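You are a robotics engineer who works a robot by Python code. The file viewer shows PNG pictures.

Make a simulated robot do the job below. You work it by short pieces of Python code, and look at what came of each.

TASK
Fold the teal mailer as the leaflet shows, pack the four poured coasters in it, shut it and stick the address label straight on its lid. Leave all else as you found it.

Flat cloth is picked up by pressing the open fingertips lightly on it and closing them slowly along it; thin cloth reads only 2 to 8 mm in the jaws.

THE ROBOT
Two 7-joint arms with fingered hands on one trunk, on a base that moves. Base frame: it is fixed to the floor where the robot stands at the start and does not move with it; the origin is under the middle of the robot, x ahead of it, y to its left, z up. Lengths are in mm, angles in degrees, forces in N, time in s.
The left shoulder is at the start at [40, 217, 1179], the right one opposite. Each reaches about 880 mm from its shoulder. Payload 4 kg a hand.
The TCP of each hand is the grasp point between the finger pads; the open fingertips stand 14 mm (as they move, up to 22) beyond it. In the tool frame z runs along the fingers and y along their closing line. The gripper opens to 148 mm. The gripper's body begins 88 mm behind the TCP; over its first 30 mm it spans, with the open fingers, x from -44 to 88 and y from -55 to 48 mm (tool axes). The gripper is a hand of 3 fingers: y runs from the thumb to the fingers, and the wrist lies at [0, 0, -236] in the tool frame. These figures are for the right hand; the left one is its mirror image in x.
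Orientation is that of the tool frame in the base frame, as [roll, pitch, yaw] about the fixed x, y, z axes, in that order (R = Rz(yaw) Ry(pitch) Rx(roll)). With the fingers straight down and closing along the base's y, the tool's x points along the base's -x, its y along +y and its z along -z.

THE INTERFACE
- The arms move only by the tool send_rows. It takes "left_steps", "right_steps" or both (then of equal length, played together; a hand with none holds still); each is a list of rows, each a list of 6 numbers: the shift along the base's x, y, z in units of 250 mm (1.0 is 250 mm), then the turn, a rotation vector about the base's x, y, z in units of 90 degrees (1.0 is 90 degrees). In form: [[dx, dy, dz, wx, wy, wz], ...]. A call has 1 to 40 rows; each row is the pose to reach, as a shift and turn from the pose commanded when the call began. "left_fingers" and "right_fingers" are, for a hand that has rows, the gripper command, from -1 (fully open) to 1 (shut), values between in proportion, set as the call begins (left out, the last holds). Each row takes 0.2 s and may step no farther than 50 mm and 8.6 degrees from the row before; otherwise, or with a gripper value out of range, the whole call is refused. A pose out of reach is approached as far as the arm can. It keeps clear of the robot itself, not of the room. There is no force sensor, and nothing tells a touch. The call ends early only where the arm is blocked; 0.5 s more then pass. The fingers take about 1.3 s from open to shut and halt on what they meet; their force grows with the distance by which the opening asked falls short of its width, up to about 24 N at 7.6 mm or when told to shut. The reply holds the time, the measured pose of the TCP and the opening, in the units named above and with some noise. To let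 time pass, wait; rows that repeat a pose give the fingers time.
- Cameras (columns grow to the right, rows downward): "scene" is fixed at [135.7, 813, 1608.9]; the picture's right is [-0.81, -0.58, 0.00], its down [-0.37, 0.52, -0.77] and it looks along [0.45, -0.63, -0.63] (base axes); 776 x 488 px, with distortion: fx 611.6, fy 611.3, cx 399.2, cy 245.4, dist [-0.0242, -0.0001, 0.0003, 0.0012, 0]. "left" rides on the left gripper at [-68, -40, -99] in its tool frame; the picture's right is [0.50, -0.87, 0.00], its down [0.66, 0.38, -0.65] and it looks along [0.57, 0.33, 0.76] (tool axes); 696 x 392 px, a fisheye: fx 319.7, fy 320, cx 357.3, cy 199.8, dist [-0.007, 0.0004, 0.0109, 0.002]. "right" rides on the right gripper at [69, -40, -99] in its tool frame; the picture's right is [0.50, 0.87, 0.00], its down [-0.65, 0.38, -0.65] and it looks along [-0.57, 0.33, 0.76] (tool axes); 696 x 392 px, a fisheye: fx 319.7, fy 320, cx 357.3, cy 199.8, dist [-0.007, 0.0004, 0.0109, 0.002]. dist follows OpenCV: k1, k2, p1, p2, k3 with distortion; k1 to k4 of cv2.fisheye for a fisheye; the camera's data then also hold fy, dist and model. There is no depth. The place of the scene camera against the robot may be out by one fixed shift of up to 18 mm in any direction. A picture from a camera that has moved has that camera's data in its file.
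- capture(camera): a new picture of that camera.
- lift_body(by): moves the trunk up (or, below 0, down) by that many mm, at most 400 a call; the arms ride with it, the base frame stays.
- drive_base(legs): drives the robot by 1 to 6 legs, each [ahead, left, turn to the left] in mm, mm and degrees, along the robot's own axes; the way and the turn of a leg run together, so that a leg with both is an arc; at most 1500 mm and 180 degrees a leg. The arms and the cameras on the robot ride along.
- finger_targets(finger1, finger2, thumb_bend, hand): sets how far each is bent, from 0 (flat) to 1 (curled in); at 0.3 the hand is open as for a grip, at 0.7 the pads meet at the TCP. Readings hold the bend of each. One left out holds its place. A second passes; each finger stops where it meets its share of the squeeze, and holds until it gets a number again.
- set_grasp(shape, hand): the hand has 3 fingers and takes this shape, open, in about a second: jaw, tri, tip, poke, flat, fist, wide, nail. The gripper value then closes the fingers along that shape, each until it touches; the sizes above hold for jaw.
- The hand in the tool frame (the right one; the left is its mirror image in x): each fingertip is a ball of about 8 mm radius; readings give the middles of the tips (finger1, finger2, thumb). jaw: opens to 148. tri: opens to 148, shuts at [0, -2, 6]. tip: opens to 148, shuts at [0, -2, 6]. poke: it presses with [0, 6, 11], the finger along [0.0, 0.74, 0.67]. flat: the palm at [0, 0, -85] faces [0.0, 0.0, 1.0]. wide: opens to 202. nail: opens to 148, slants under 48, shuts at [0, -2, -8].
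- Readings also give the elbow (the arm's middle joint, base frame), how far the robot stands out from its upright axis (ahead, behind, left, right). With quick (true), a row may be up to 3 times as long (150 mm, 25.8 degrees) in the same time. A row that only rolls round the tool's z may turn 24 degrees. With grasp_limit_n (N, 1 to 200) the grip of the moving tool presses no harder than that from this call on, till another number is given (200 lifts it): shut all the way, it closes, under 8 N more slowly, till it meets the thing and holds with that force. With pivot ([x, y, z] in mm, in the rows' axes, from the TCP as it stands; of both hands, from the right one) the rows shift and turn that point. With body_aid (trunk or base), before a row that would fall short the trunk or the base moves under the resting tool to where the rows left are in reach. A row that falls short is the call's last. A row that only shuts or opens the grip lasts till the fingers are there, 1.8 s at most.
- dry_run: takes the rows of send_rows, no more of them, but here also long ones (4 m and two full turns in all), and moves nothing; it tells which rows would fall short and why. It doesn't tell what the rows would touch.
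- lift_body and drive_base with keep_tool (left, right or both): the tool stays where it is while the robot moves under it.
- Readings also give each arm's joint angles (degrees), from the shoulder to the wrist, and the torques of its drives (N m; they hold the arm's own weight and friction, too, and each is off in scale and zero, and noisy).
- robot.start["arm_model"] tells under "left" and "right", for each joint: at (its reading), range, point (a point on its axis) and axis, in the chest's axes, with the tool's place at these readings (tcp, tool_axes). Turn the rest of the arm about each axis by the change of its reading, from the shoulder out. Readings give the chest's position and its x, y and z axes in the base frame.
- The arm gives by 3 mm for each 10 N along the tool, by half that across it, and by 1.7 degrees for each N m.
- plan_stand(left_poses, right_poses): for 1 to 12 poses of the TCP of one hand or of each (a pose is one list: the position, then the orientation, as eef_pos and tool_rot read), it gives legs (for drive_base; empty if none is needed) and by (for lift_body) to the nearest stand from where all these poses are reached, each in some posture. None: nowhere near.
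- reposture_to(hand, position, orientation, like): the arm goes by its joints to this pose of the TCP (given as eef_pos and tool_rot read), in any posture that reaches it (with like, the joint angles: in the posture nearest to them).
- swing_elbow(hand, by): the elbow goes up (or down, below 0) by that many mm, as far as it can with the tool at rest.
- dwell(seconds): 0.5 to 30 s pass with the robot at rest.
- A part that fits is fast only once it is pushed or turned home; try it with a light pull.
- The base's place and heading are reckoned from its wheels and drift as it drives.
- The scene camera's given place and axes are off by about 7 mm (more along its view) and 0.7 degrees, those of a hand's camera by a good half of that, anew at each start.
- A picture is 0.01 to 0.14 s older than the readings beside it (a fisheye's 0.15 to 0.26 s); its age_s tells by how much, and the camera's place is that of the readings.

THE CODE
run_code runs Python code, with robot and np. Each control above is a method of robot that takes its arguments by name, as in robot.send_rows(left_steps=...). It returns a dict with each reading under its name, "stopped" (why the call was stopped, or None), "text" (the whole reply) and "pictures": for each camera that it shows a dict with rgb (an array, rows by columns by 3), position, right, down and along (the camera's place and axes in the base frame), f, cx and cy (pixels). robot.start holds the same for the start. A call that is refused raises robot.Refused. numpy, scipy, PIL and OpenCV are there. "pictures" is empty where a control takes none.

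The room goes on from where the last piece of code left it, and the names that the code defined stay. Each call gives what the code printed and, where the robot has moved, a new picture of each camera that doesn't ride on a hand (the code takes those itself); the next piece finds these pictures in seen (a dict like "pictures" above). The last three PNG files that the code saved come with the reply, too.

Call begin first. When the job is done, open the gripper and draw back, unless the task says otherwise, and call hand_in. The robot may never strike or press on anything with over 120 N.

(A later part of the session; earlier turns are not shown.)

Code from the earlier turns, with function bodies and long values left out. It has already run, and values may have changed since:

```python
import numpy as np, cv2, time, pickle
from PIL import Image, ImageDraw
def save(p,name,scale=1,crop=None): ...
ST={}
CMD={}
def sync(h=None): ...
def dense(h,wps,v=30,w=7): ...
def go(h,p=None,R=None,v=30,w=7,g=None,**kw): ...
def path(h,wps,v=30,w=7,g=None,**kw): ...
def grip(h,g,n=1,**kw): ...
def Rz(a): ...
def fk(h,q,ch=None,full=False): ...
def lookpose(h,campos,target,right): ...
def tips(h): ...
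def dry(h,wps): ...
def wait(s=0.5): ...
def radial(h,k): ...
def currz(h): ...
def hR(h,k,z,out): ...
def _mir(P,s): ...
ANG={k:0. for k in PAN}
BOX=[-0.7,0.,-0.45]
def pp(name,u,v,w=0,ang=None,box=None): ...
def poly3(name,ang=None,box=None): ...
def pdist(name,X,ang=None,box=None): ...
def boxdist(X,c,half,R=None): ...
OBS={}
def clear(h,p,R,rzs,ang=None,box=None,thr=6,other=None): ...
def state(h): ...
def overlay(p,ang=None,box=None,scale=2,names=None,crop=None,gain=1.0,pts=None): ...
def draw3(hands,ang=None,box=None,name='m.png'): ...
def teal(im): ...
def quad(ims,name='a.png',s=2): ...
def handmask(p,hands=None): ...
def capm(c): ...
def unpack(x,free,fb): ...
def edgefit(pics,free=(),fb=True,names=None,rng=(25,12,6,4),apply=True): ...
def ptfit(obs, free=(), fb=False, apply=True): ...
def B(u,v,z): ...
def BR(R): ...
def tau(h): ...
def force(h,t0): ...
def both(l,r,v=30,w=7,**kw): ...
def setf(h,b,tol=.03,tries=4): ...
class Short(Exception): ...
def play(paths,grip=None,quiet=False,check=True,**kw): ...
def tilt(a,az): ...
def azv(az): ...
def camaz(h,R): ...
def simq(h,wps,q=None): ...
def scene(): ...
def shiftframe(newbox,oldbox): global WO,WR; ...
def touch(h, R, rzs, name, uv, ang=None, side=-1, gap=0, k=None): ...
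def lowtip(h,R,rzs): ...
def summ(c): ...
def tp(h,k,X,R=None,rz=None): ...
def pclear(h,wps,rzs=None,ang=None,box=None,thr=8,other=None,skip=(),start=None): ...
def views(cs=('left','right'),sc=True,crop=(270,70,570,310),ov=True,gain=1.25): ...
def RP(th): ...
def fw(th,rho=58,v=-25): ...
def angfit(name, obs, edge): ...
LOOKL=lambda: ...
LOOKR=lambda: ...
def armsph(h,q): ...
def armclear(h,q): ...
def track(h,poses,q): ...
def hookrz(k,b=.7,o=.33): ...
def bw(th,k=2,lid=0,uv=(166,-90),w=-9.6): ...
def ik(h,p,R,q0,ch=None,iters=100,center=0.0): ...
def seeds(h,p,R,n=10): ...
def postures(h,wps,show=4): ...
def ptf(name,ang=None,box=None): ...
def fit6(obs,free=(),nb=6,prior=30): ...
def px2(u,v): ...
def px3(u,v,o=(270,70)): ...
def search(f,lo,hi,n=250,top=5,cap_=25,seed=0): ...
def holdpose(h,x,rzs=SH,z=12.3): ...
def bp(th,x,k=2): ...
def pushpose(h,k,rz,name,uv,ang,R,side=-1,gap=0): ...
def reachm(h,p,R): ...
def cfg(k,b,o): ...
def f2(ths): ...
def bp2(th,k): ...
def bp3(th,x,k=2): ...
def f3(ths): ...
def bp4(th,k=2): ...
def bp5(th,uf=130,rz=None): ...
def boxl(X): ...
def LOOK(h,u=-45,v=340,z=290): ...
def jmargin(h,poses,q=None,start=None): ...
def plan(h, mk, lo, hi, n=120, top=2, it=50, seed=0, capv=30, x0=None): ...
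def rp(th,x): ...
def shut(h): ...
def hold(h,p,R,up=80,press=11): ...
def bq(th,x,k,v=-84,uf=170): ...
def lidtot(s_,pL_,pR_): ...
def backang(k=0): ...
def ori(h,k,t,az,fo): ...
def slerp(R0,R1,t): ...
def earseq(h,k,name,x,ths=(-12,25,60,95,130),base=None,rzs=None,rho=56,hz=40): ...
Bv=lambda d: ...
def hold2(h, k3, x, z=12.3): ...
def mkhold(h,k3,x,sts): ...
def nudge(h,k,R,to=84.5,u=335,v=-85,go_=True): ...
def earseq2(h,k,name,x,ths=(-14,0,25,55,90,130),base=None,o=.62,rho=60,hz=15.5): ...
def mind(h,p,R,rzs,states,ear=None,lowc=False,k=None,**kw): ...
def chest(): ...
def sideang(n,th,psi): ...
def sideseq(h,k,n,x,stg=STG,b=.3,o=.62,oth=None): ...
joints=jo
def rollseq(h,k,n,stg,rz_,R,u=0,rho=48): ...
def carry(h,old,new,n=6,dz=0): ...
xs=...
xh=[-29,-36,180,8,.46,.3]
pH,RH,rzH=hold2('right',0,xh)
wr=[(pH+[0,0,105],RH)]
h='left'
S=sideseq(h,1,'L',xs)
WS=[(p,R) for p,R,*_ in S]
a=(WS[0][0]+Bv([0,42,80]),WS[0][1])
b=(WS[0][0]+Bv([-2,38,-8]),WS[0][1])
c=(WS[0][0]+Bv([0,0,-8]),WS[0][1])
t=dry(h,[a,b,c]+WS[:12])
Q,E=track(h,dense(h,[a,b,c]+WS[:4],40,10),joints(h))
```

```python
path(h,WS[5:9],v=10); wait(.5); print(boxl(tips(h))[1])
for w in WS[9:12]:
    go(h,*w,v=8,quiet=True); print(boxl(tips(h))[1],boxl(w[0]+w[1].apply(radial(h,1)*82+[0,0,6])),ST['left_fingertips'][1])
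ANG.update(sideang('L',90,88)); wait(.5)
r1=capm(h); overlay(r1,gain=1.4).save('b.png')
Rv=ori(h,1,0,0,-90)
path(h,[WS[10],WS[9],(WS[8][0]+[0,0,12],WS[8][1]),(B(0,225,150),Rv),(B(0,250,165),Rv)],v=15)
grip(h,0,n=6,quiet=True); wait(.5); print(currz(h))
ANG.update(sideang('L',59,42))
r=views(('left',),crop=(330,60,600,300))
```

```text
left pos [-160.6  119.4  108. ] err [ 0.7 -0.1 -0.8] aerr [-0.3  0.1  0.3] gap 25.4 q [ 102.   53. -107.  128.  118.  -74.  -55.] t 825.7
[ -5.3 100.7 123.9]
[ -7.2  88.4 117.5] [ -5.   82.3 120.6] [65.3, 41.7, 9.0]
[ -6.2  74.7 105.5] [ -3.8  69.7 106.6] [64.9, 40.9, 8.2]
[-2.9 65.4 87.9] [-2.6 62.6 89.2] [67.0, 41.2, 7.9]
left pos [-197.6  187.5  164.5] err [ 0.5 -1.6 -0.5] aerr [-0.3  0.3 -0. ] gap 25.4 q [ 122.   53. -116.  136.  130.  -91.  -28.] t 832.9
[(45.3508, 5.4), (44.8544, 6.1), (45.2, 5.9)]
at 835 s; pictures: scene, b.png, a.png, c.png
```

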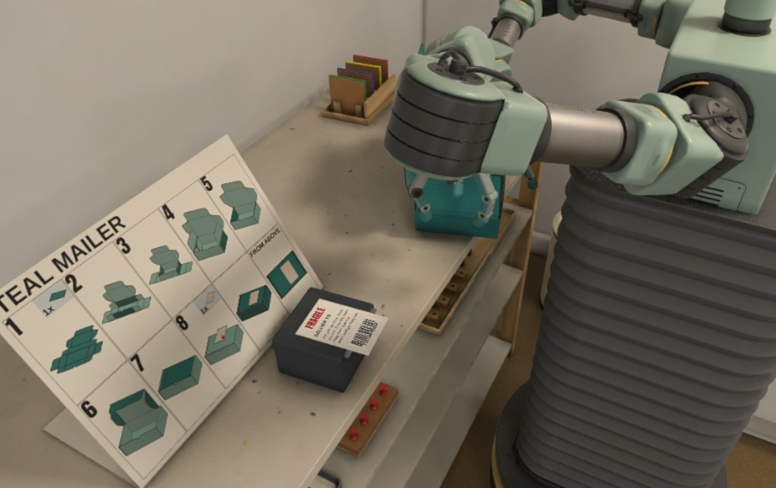

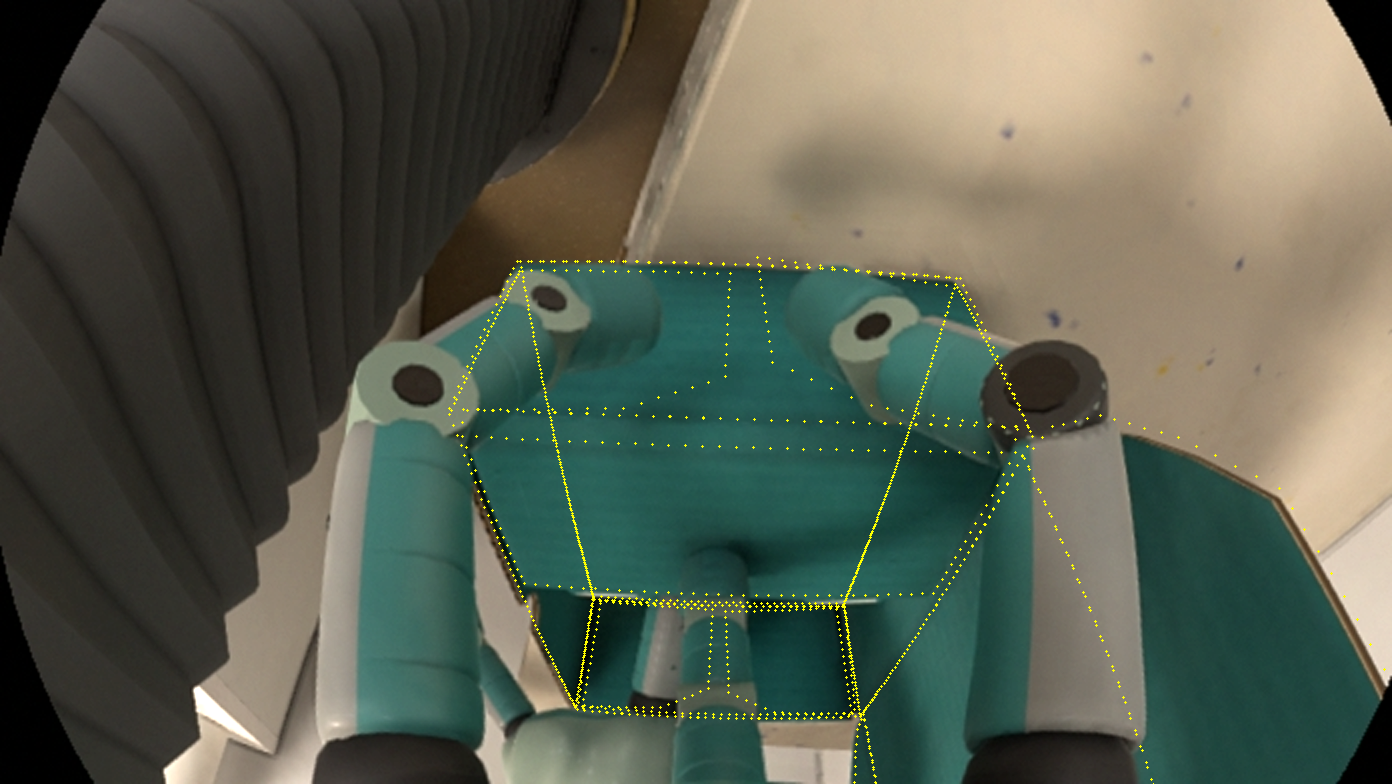

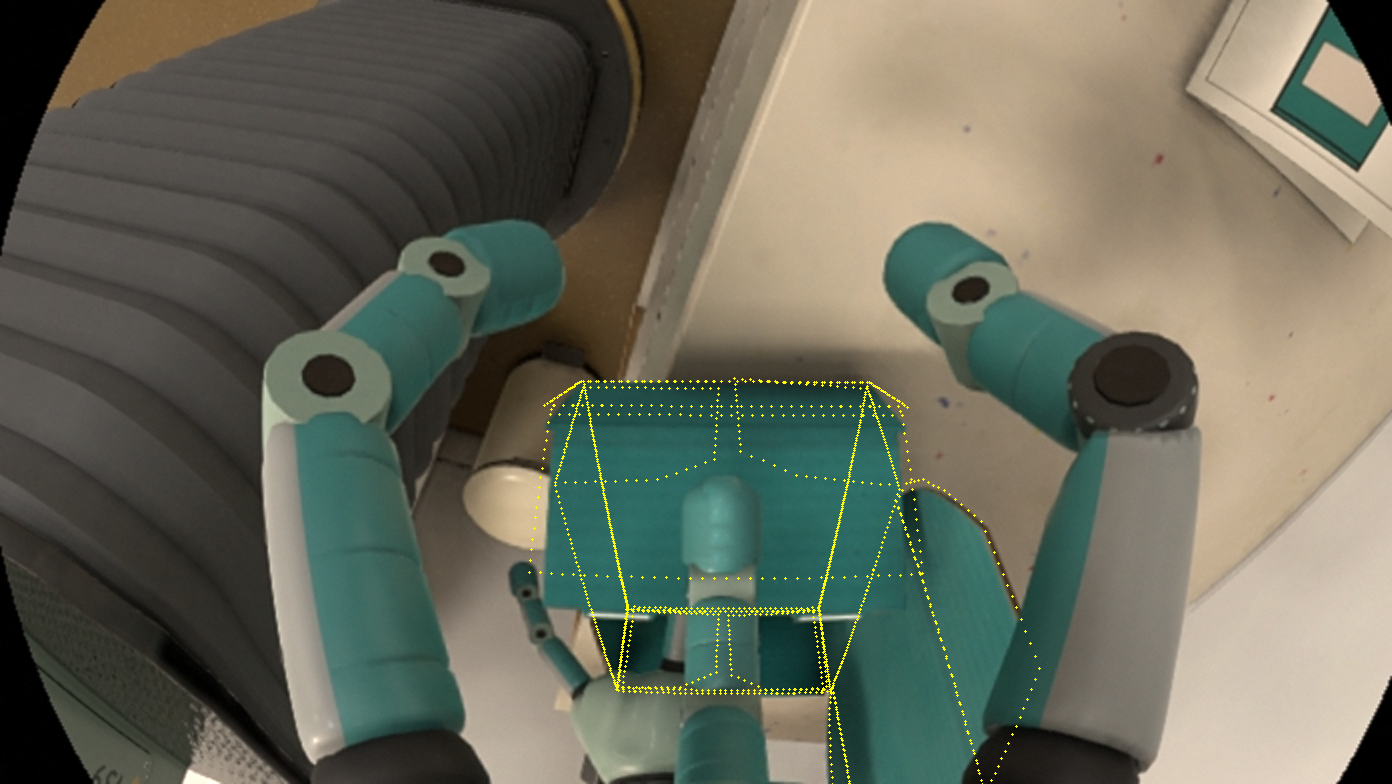

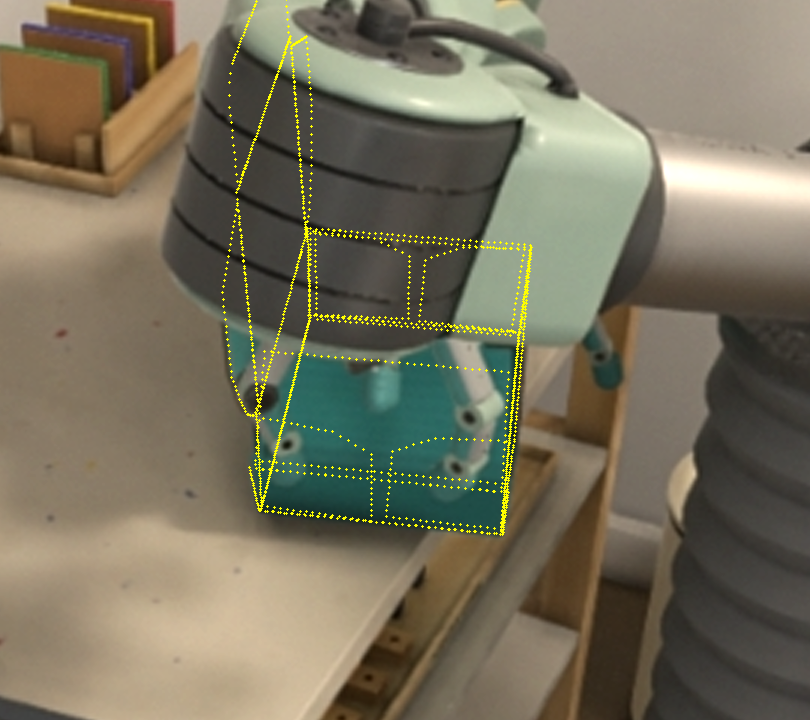

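```python
ANG.update(sideang('L',62,50))
a_,_=fit6([(r['left'],px2(545,607),'inL',(-70.5,268)),(r['left'],px2(906,609),'inL',(70.5,268)),(r['left'],px2(548,422),'sideL',(-77.5,190)),(r['left'],px2(905,422),'sideL',(77.5,190))],('sideL','stripL','inL'),nb=0)
ANG.update(a_); rz_=currz(h); psi0=ANG['stripL']+ANG['inL']
stg=[(ANG['sideL'],psi0,10),(76,psi0+6,8),(90,max(62,psi0+12),5),(90,80,2),(90,95,0),(90,110,0)]
RS=rollseq(h,1,'L',stg,rz_,Rv); WR_=[(p,R) for p,R,a in RS]
for p,R,a in RS: print(boxl(p),summ(clear(h,p,R,rz_,a,thr=12,other=state('right'))))
a=(WR_[0][0]+Bv([0,30,25]),WR_[0][1]); b=(WR_[0][0]+Bv([0,12,4]),WR_[0][1])
print(pclear(h,[a,b],thr=25)); t=dry(h,[a,b]+WR_+[(B(0,109,64),Rv),(B(0,119,33),Rv)]); print(t)
if 'every row' in t:
    path(h,[a,b],v=25,quiet=True)
    for w in WR_+[(B(0,109,64),Rv)]:
        go(h,*w,v=8,quiet=True); print(boxl(tips(h)).ravel())
    ANG.update(sideang('L',90,121)); wait(.5)
    r=views(('left','right'),crop=(330,60,600,300))
```

```text
box [-123.6  -49.5   17.3] {'sideL': 65.3, 'stripL': 40.2, 'inL': 9.6} res [-0.  -0.7 -0.6 -0.9 -1.2  0.4  0.3  1.3]
[ -0.  181.2 120.9] {'inL': (0.7, 'f1_tip')}
[  0.  153.7 121.3] {'inL': (0.7, 'f1_tip')}
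[ -0.  121.2 113.9] {'inL': (0.7, 'f1_tip')}
[ -0.  112.4 102.4] {'inL': (0.6, 'f1_tip')}
[ -0.  108.5  90.9] {'beL': (7.7, 'f2_tip'), 'sideL': (7.8, 'f2_tip'), 'stripL': (7.8, 'f2_tip'), 'inL': (0.6, 'f1_tip')}
[ -0.  108.3  77.4] {'feL': (6.3, 'f0_tip'), 'beL': (1.6, 'f2_tip'), 'sideL': (4.1, 'f2_tip'), 'stripL': (4.5, 'f2_tip'), 'inL': (0.5, 'f1_tip')}
{'inL': (15.0, 'f1_tip')}
every row is in reach
[-38.6 201.3 111.    0.2 135.4 121.4  40.4 201.7 109.9]
[-39.5 174.3 113.    0.4 108.5 120.6  39.5 175.2 112.1]
[-38.5 142.9 105.9   1.   77.1 110.7  40.4 143.7 105.2]
[-38.4 133.3  96.5   0.9  65.7  98.   40.6 134.2  95.4]
[-39.4 129.8  86.4   1.6  63.5  85.9  39.6 130.8  85.5]
[-37.9 129.2  72.    2.3  62.7  71.   41.  130.1  71.1]
[-38.3 129.4  60.2   1.8  61.6  59.4  40.6 130.4  59.4]
at 845 s; pictures: scene, a.png, b.png, c.png
```

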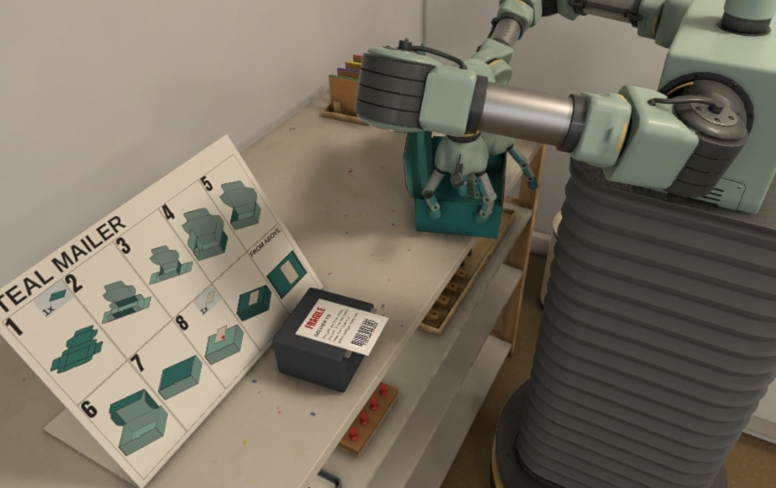

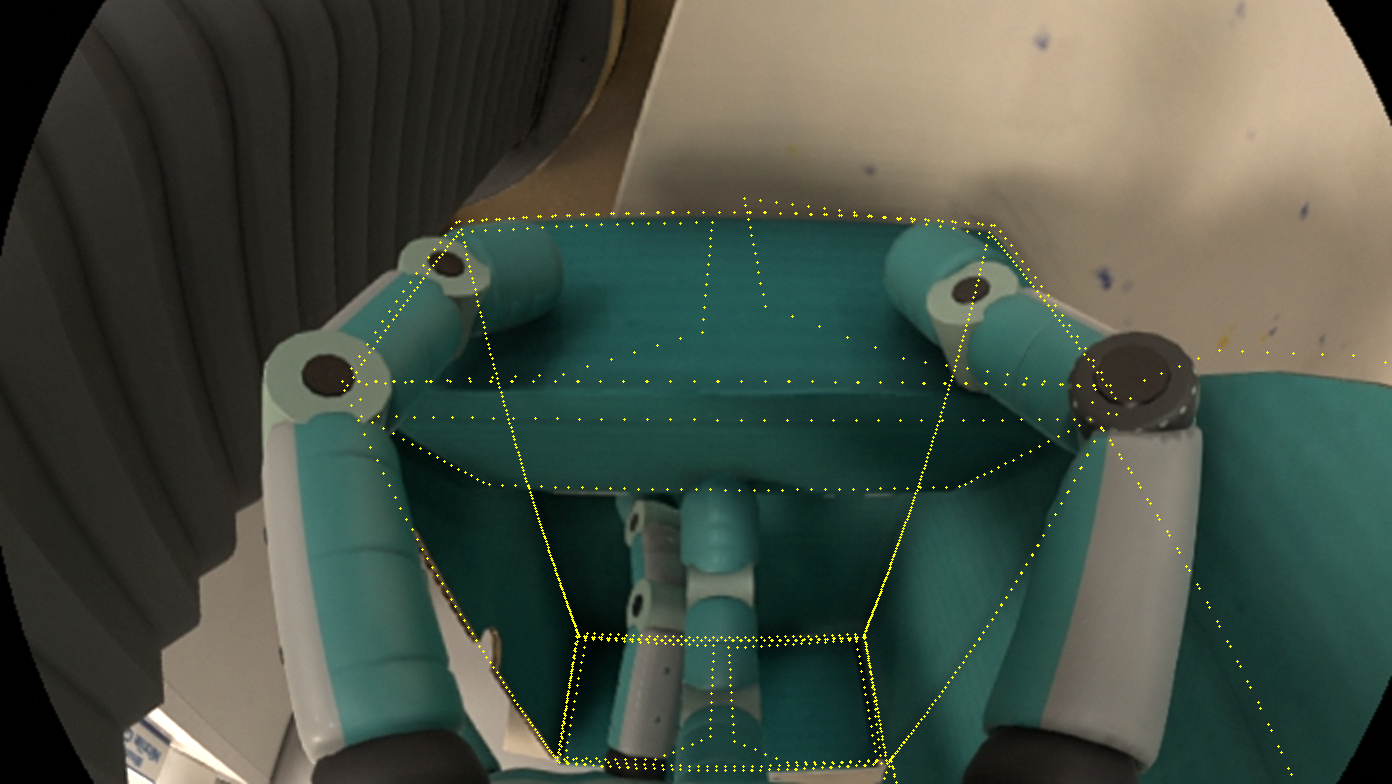

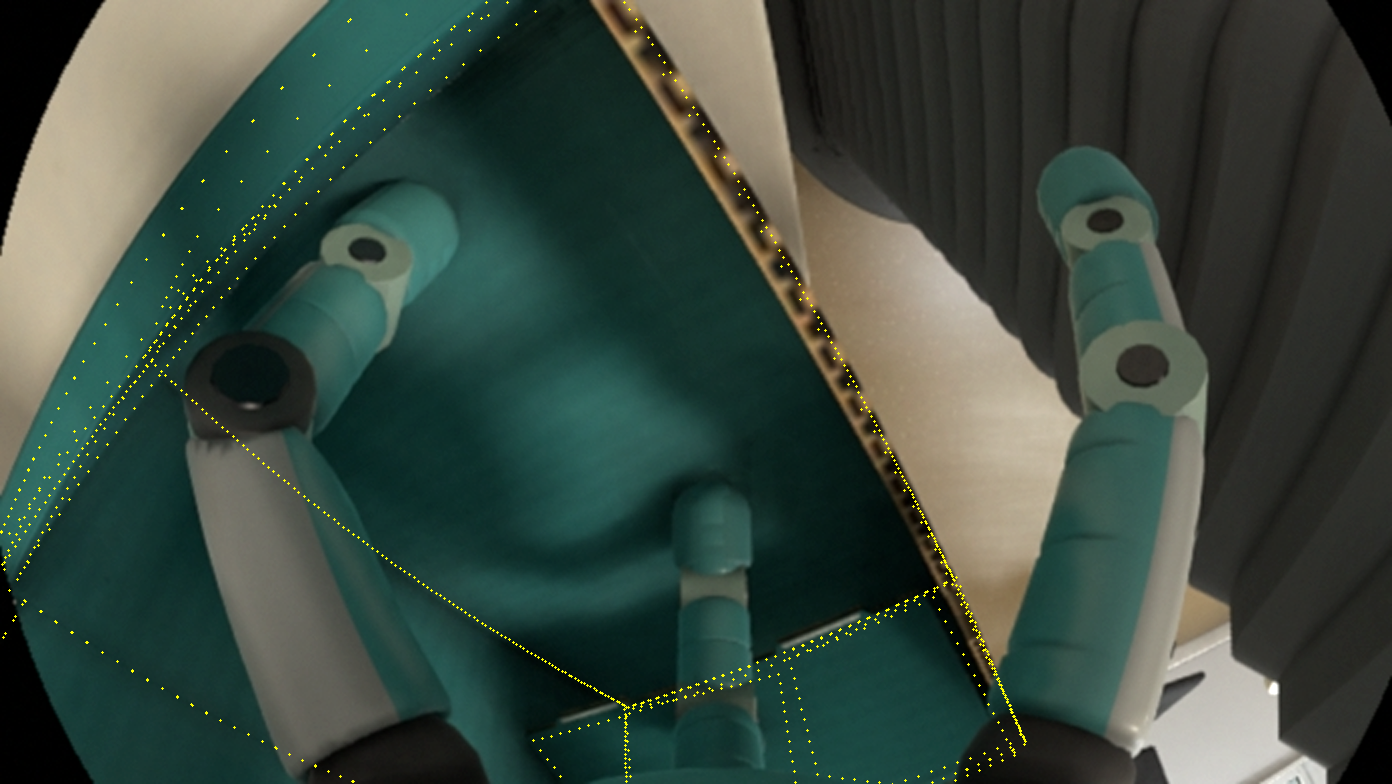

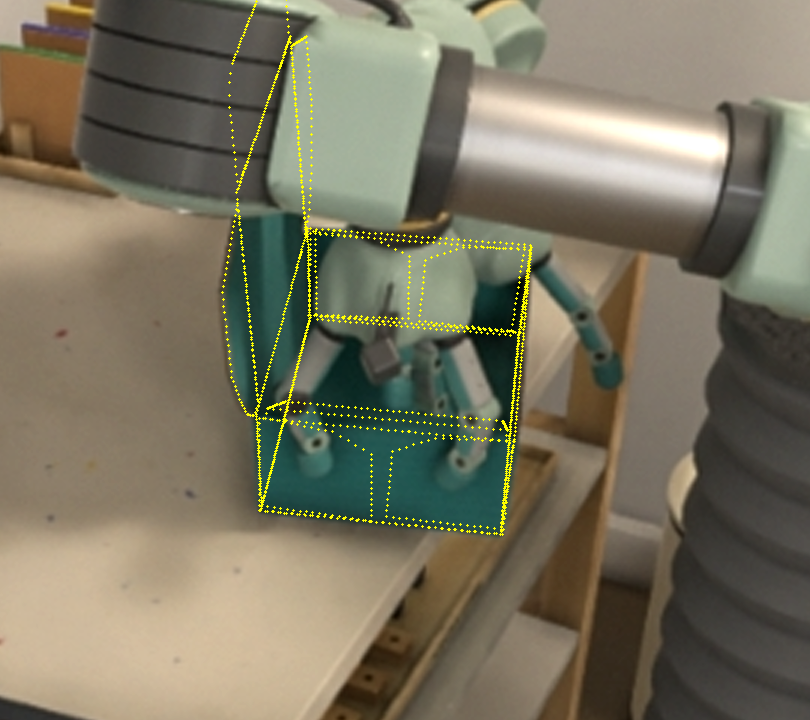

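```python
go(h,B(0,108.5,55),Rv,v=5,quiet=True); print(boxl(tips(h)).ravel())
for v_,z_,g in ((110.5,49,.15),(113,43,.3),(115.5,38,.45),(117.5,35,.6),(118.5,34,.75),(118.5,33,1.)):
    go(h,B(0,v_,z_),Rv,v=3 if g<.5 else 2,g=g,quiet=True); wait(.6); print(g,boxl(tips(h)).ravel(),ST['left_finger_gap'])
ANG.update(sideang('L',90,180))
r=views(('left','right'),crop=(330,60,600,300))
```

```text
[-39.1 130.4  50.3   0.7  64.   50.5  39.8 131.3  49.3]
0.15 [-32.9 127.6  42.4   2.3  68.3  42.7  35.1 128.6  42.4] 62.2
0.3 [-28.6 128.9  36.9   2.3  76.5  35.6  29.7 129.5  36.7] 52.0
0.45 [-24.5 128.2  32.4   0.5  84.5  31.   24.6 127.8  32.2] 41.1
0.6 [-13.  124.4  32.2  -0.1  90.   29.5  15.1 125.8  32.5] 31.8
0.75 [ -4.7 124.   33.5   3.5  91.5  30.1  12.8 124.1  32.2] 29.4
1.0 [ -3.9 120.9  33.5   3.2 101.2  31.5   9.2 121.3  34.5] 24.0
at 855 s; pictures: scene, a.png, b.png, c.png
```

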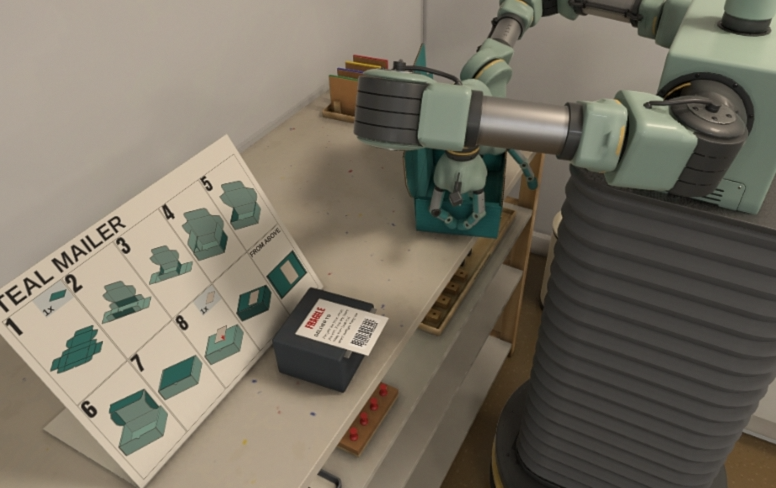

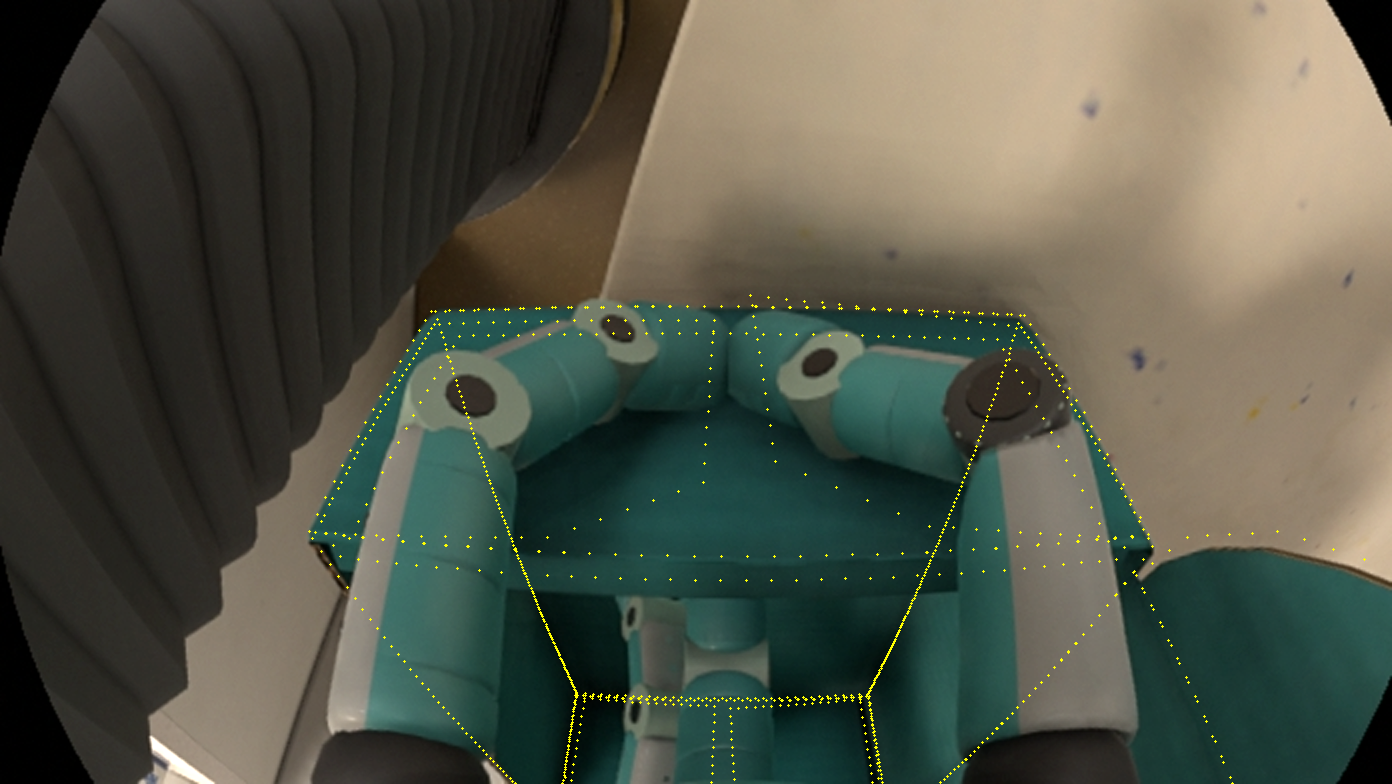

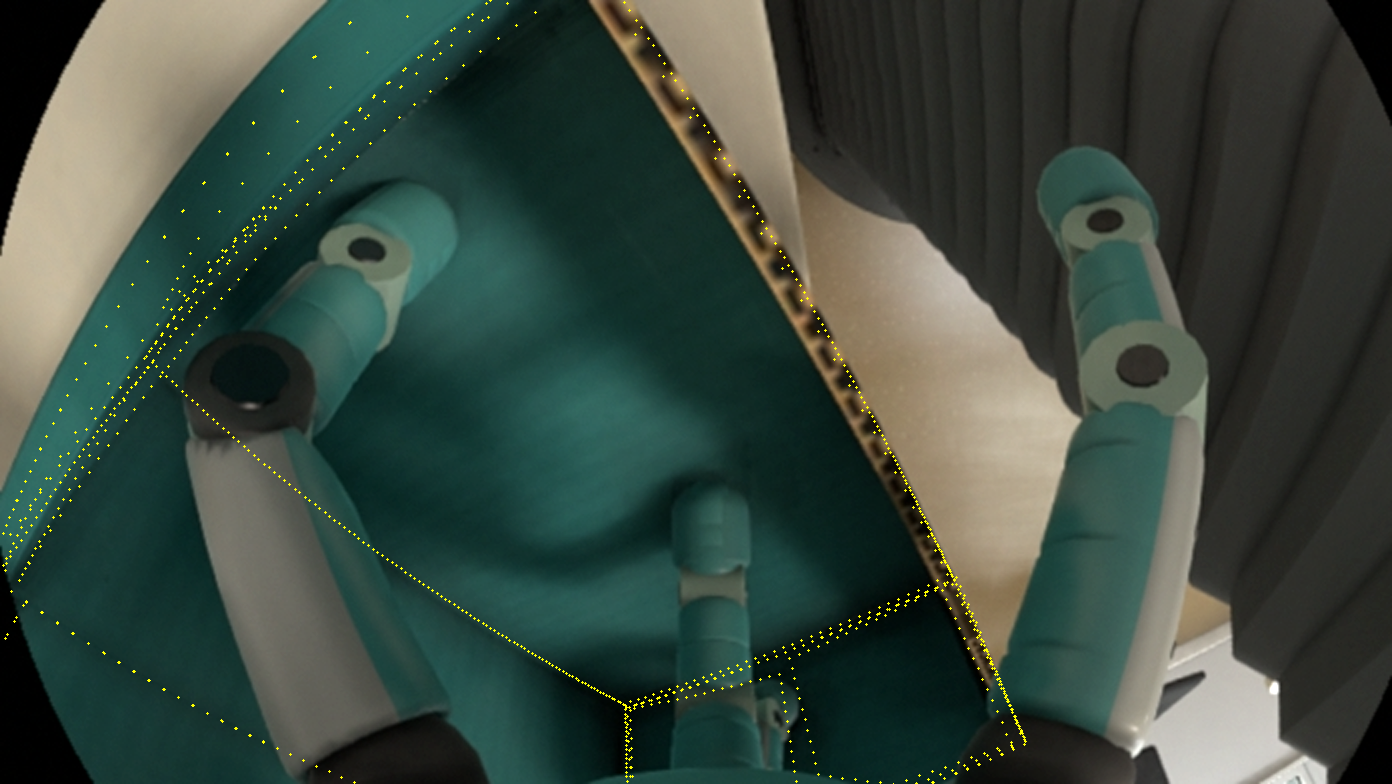

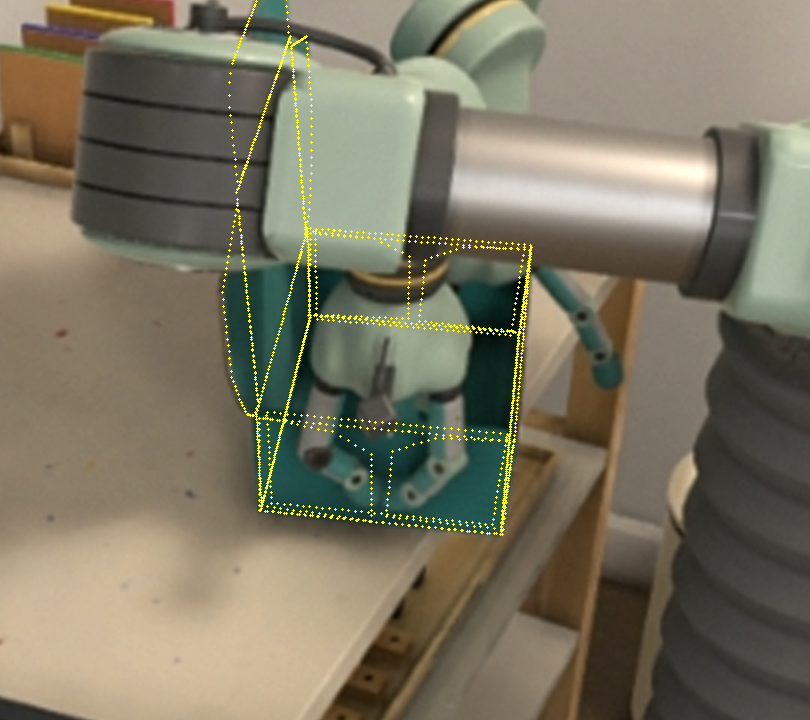

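```python
go(h,B(0,115,35),Rv,v=2,g=.5,quiet=True); wait(.7)
go(h,B(0,112,37),Rv,v=2,g=.0,quiet=True); wait(.7)
go(h,B(0,112,115),Rv,v=15); go(h,B(-10,180,170),Rv)
p0,R0=CMD['right']; go('right',p0+[0,0,25],v=8,quiet=True); sync('right'); go('right',p0+[0,0,125],v=20,quiet=True)
go('right',B(-20,-170,170),ori('right',1,0,0,90))
grip('right',-.5,n=5,quiet=True);grip('left',-.5,n=5,quiet=True)
ANG.update(beL=90,feL=90,front=89,back=88.5)
r=views(('left','right'),crop=(330,30,600,300),gain=1.6)
```

```text
left pos [-156.2   56.7  113.7] err [ 0.8 -0.6 -1.3] aerr [-0.1  0.1  0.3] gap 73.1 q [ 110.   28. -114.  124.  121.  -81.  -18.] t 860.5
left pos [-185.3  119.9  170.2] err [1.5 0.6 0.2] aerr [-0.1  0.1  0.3] gap 73.3 q [ 120.   39. -114.  132.  130.  -86.  -21.] t 861.7
right pos [ -90.3 -216.5  168.9] err [ 1.8  1.3 -1.1] aerr [ 0.3 -0.1 -0. ] gap 118.5 q [ 112.   38. -108.  112. -105.   96.   53.] t 867.3
at 872 s; pictures: scene, a.png, b.png, c.png
```

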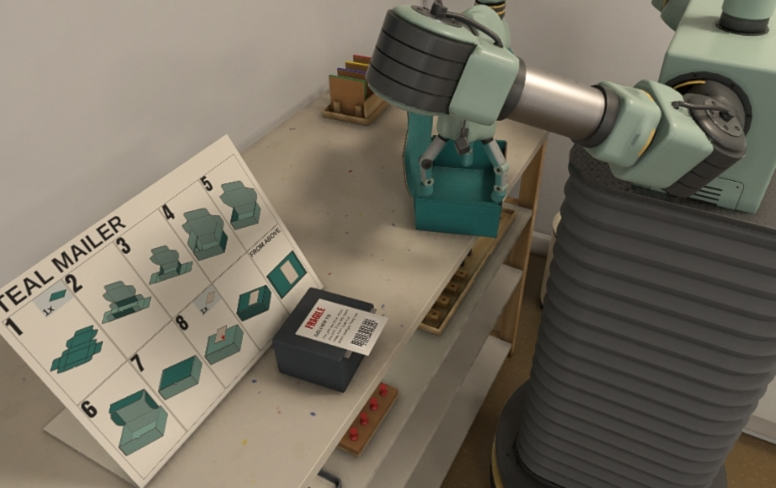

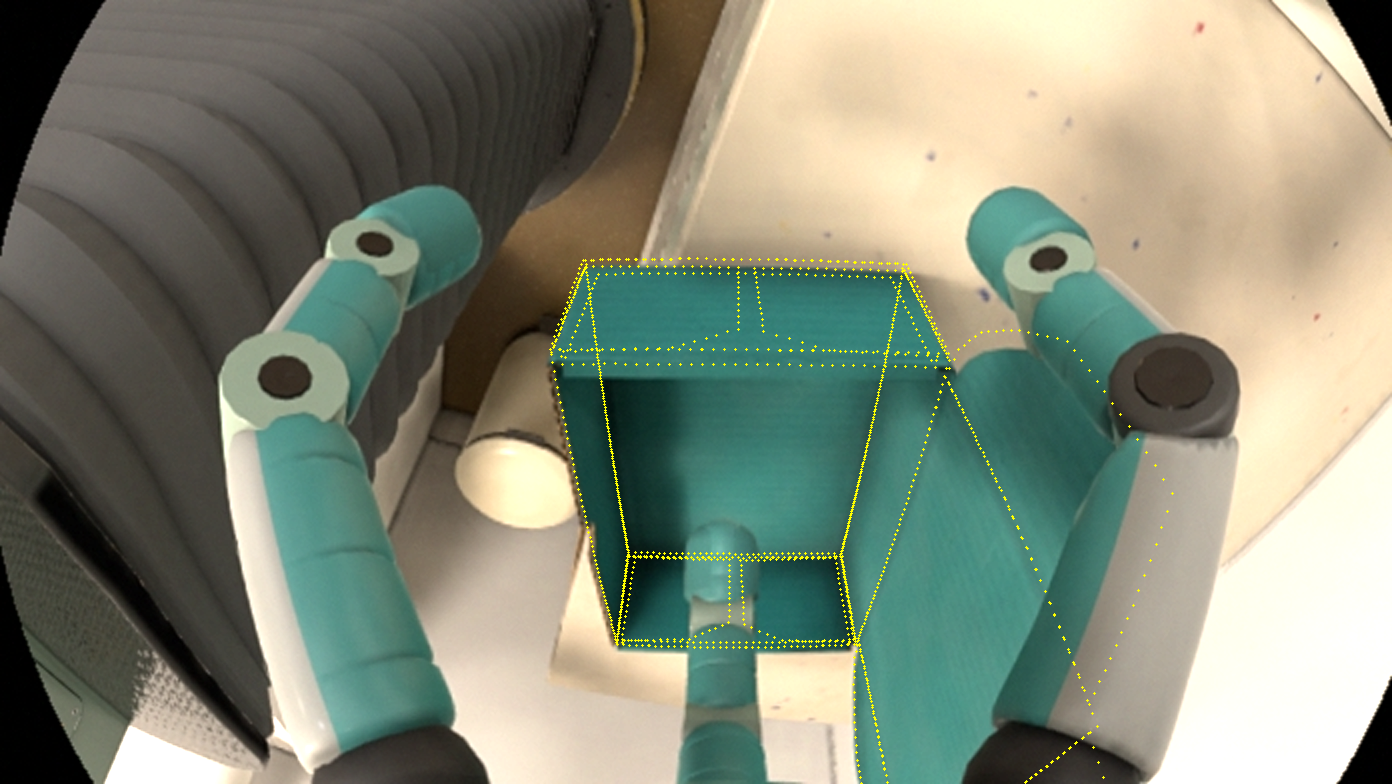

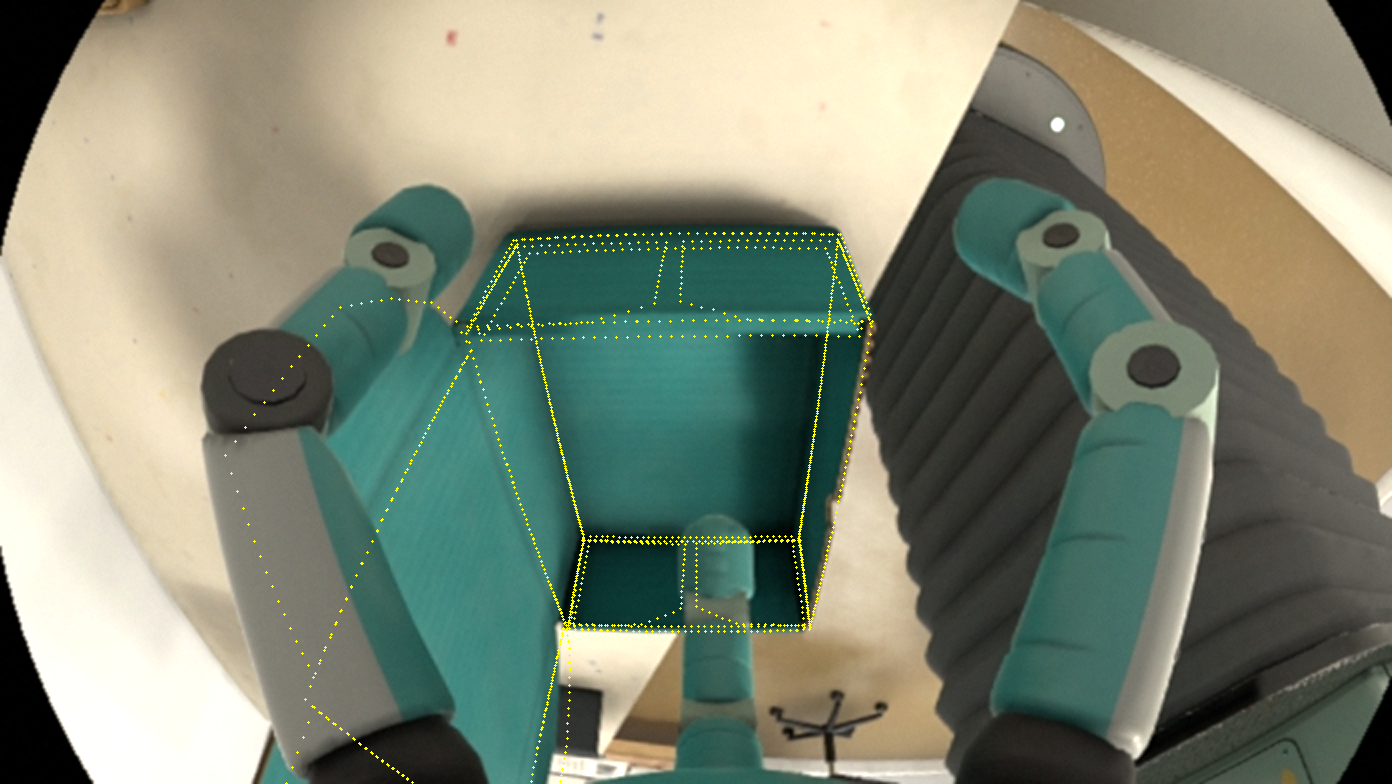

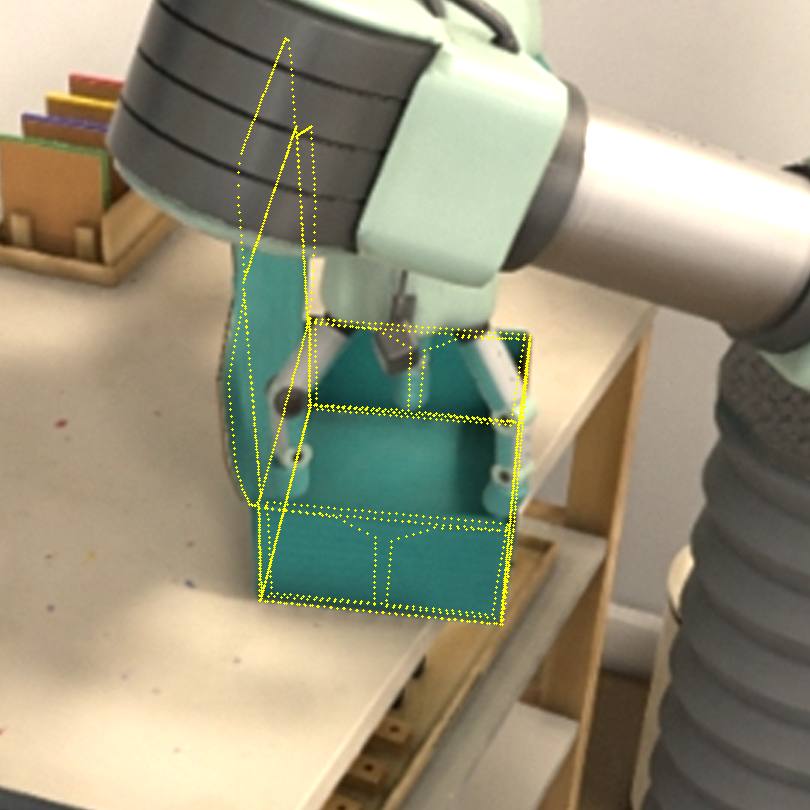

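```python
obs=[(r['left'],px2(586,265),'floor',(-76.3,118.5)),(r['left'],px2(906,270),'floor',(76.3,118.5)),(r['right'],px2(508,232),'floor',(76.3,-118.5)),(r['right'],px2(838,229),'floor',(-76.3,-118.5)),(r['scene'],px3(502,622,(330,30)),'floor',(-76.3,118.5)),(r['scene'],px3(259,599,(330,30)),'floor',(76.3,118.5))]
a_,b_=fit6(obs,(),nb=3); BOX[:]=b_; ANG.update(back=88,lid=-4)
Image.fromarray(np.vstack([np.array(overlay(r['right'],names=[],scale=6,crop=(275,250,415,325),gain=2.5)),np.array(overlay(r['left'],names=[],scale=6,crop=(295,255,435,330),gain=2.5))])).save('c.png')
h='right'; print(OBS)
VW=[lookpose(h,c,[280,-330,70],rt) for c,rt in (([60,-400,300],[0,1,0]),([60,-400,300],[0,-1,0]),([80,-400,300],[-.7,.7,0]),([80,-400,300],[.7,.7,0]),([80,-400,300],[.7,-.7,0]),([80,-400,300],[-.7,-.7,0]))]
for p,R in VW: print(p,R.apply([0,0,1]),reachm(h,p,R),simq(h,[(np.array([-80,-330,200]),None),(p,R)]))
```

```text
box [-121.7  -52.4   17.4] {} res [ 0.8 -0.5 -0.8 -1.   2.2 -0.1 -0.6 -1.7 -1.  -0.2  0.2 -0.4]
{'leaflet': ([62, 515, 132], [3, 216, 152], Rotation.from_matrix(array([[ 0.9,  0. ,  0.5],
                            [ 0. ,  1. ,  0. ],
                            [-0.5,  0. ,  0.9]]))), 'leafbase': ([85, 515, 3], [96, 216, 3], None), 'printer': ([-115, 420, 40], [85, 62, 40], None), 'rack': ([285, -330, 60], [75, 97, 62], None), 'wall': ([470, 0, 300], [55, 1500, 1000], None), 'counter': ([-900, -880, -400], [326, 470, 440], None), 'counterstuff': ([-900, -950, 150], [300, 330, 130], None), 'under': ([125, 200, -230], [300, 640, 200], None)}
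[ 142.6 -372.6  207.3] [ 0.   0.2 -1. ] 665.2854953769565 end [ 104.   21. -119.   21.  -87.  107.   75.   16.] min [-105.   98.   31.] max [110. -87. 114.  75.  16.]
[ 148.9 -372.8  213.3] [ 1.   0.2 -0.1] 463.6396645175323 end [  33.   40.  -18.  100. -163.   40.  -41.    0.] min [-163.   40.  -41.] max [ 120. -104.  102.   45.   25.]
[ 158.8 -373.8  203.8] [ 0.1 -0.2 -1. ] 645.4115957930209 end [ 101.   13. -115.   17. -109.  105.   55.    0.] min [-110.   98.   31.] max [ 110. -104.  105.   63.    0.]
[ 158.5 -368.6  205. ] [ 0.1  0.6 -0.8] 701.1196662269386 end [ 100.   28. -123.   19.  -55.  104.  100.   38.] min [-105.   98.   31.] max [110. -55. 139. 100.  38.]
[ 163.7 -369.3  209.4] [ 0.8  0.5 -0.1] 537.2413052325766 end [  79.   59.  -92.   79. -162.  -15.    1.    0.] min [-163.  -15.    1.] max [ 118. -104.  102.   45.    0.]
[ 164.1 -374.5  208.1] [ 0.9 -0.3 -0.3] 462.18563549933305 end [ 120.   32. -146.   96. -163.   59.   78.   32.] min [-163.   59.   31.] max [ 110. -104.  102.   79.   32.]
at 872 s; pictures: c.png
```

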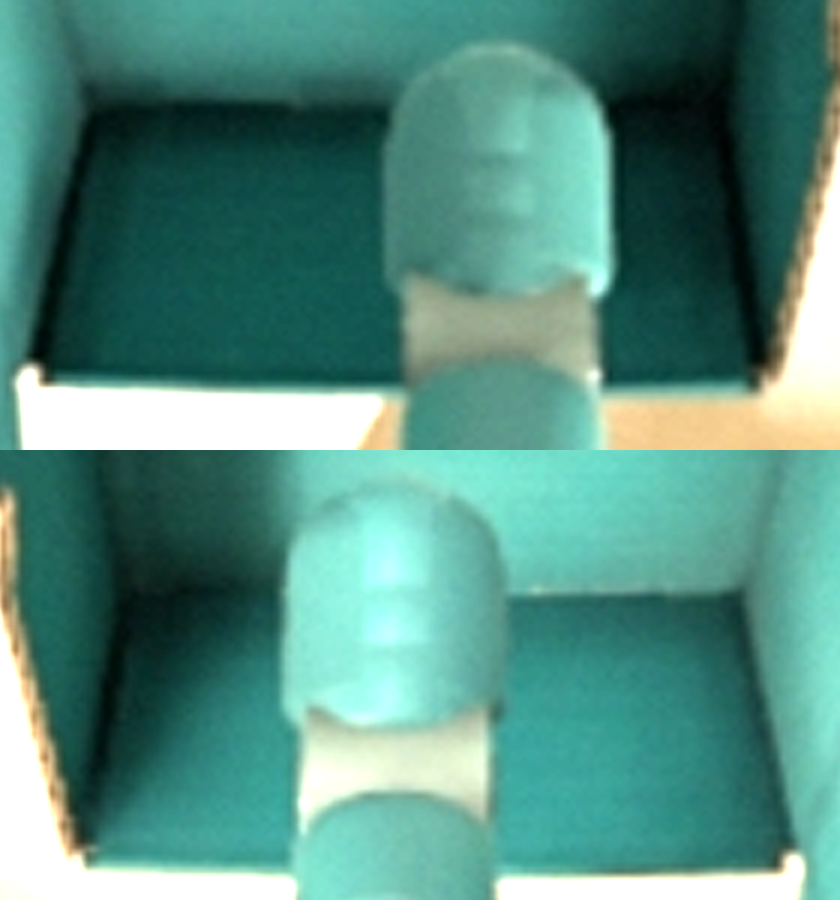

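```python
def Rpick(t,yaw=0): return Rz(yaw)*hR('right',2,tilt(t,0),azv(-90))
w0=[(np.array([-70,-330,200]),CMD[h][1]),(np.array([0,-380,210]),Rpick(12))]
V=[(np.array([120,-440,200]),Rpick(15)),(np.array([120,-300,215]),Rpick(15,-20)),(np.array([185,-390,175]),Rpick(32))]
print(pclear(h,w0+V,thr=30),simq(h,w0+V)); t=dry(h,w0+V); print(t)
RP=[]
if 'every row' in t:
    path(h,w0,quiet=True)
    for w,n in zip(V,'abc'):
        go(h,*w); wait(.6); RP.append(capm(h)); save(RP[-1],n+'.png',2)
```

```text
{} end [  98.   39. -100.   63. -115.   69.   97.    0.] min [-116.   69.   30.] max [ 109. -104.  101.  115.    0.]
every row is in reach
right pos [ 122.2 -439.1  199.9] err [ 2.2  0.9 -0.1] aerr [ 0.1 -0.1  0.3] gap 110.6 q [ 105.   41. -106.   57. -108.   92.   77.] t 877.3
right pos [ 120.2 -297.2  214.4] err [ 0.2  2.8 -0.6] aerr [-0.1  0.   0.1] gap 110.6 q [ 107.   29. -106.   66. -116.   97.  116.] t 879.5
right pos [ 186.  -389.4  173.8] err [ 1.   0.6 -1.2] aerr [-0.2 -0.3  0.2] gap 110.6 q [  98.   40. -101.   64. -115.   69.   98.] t 881.5
at 882 s; pictures: scene, a.png, b.png, c.png
```

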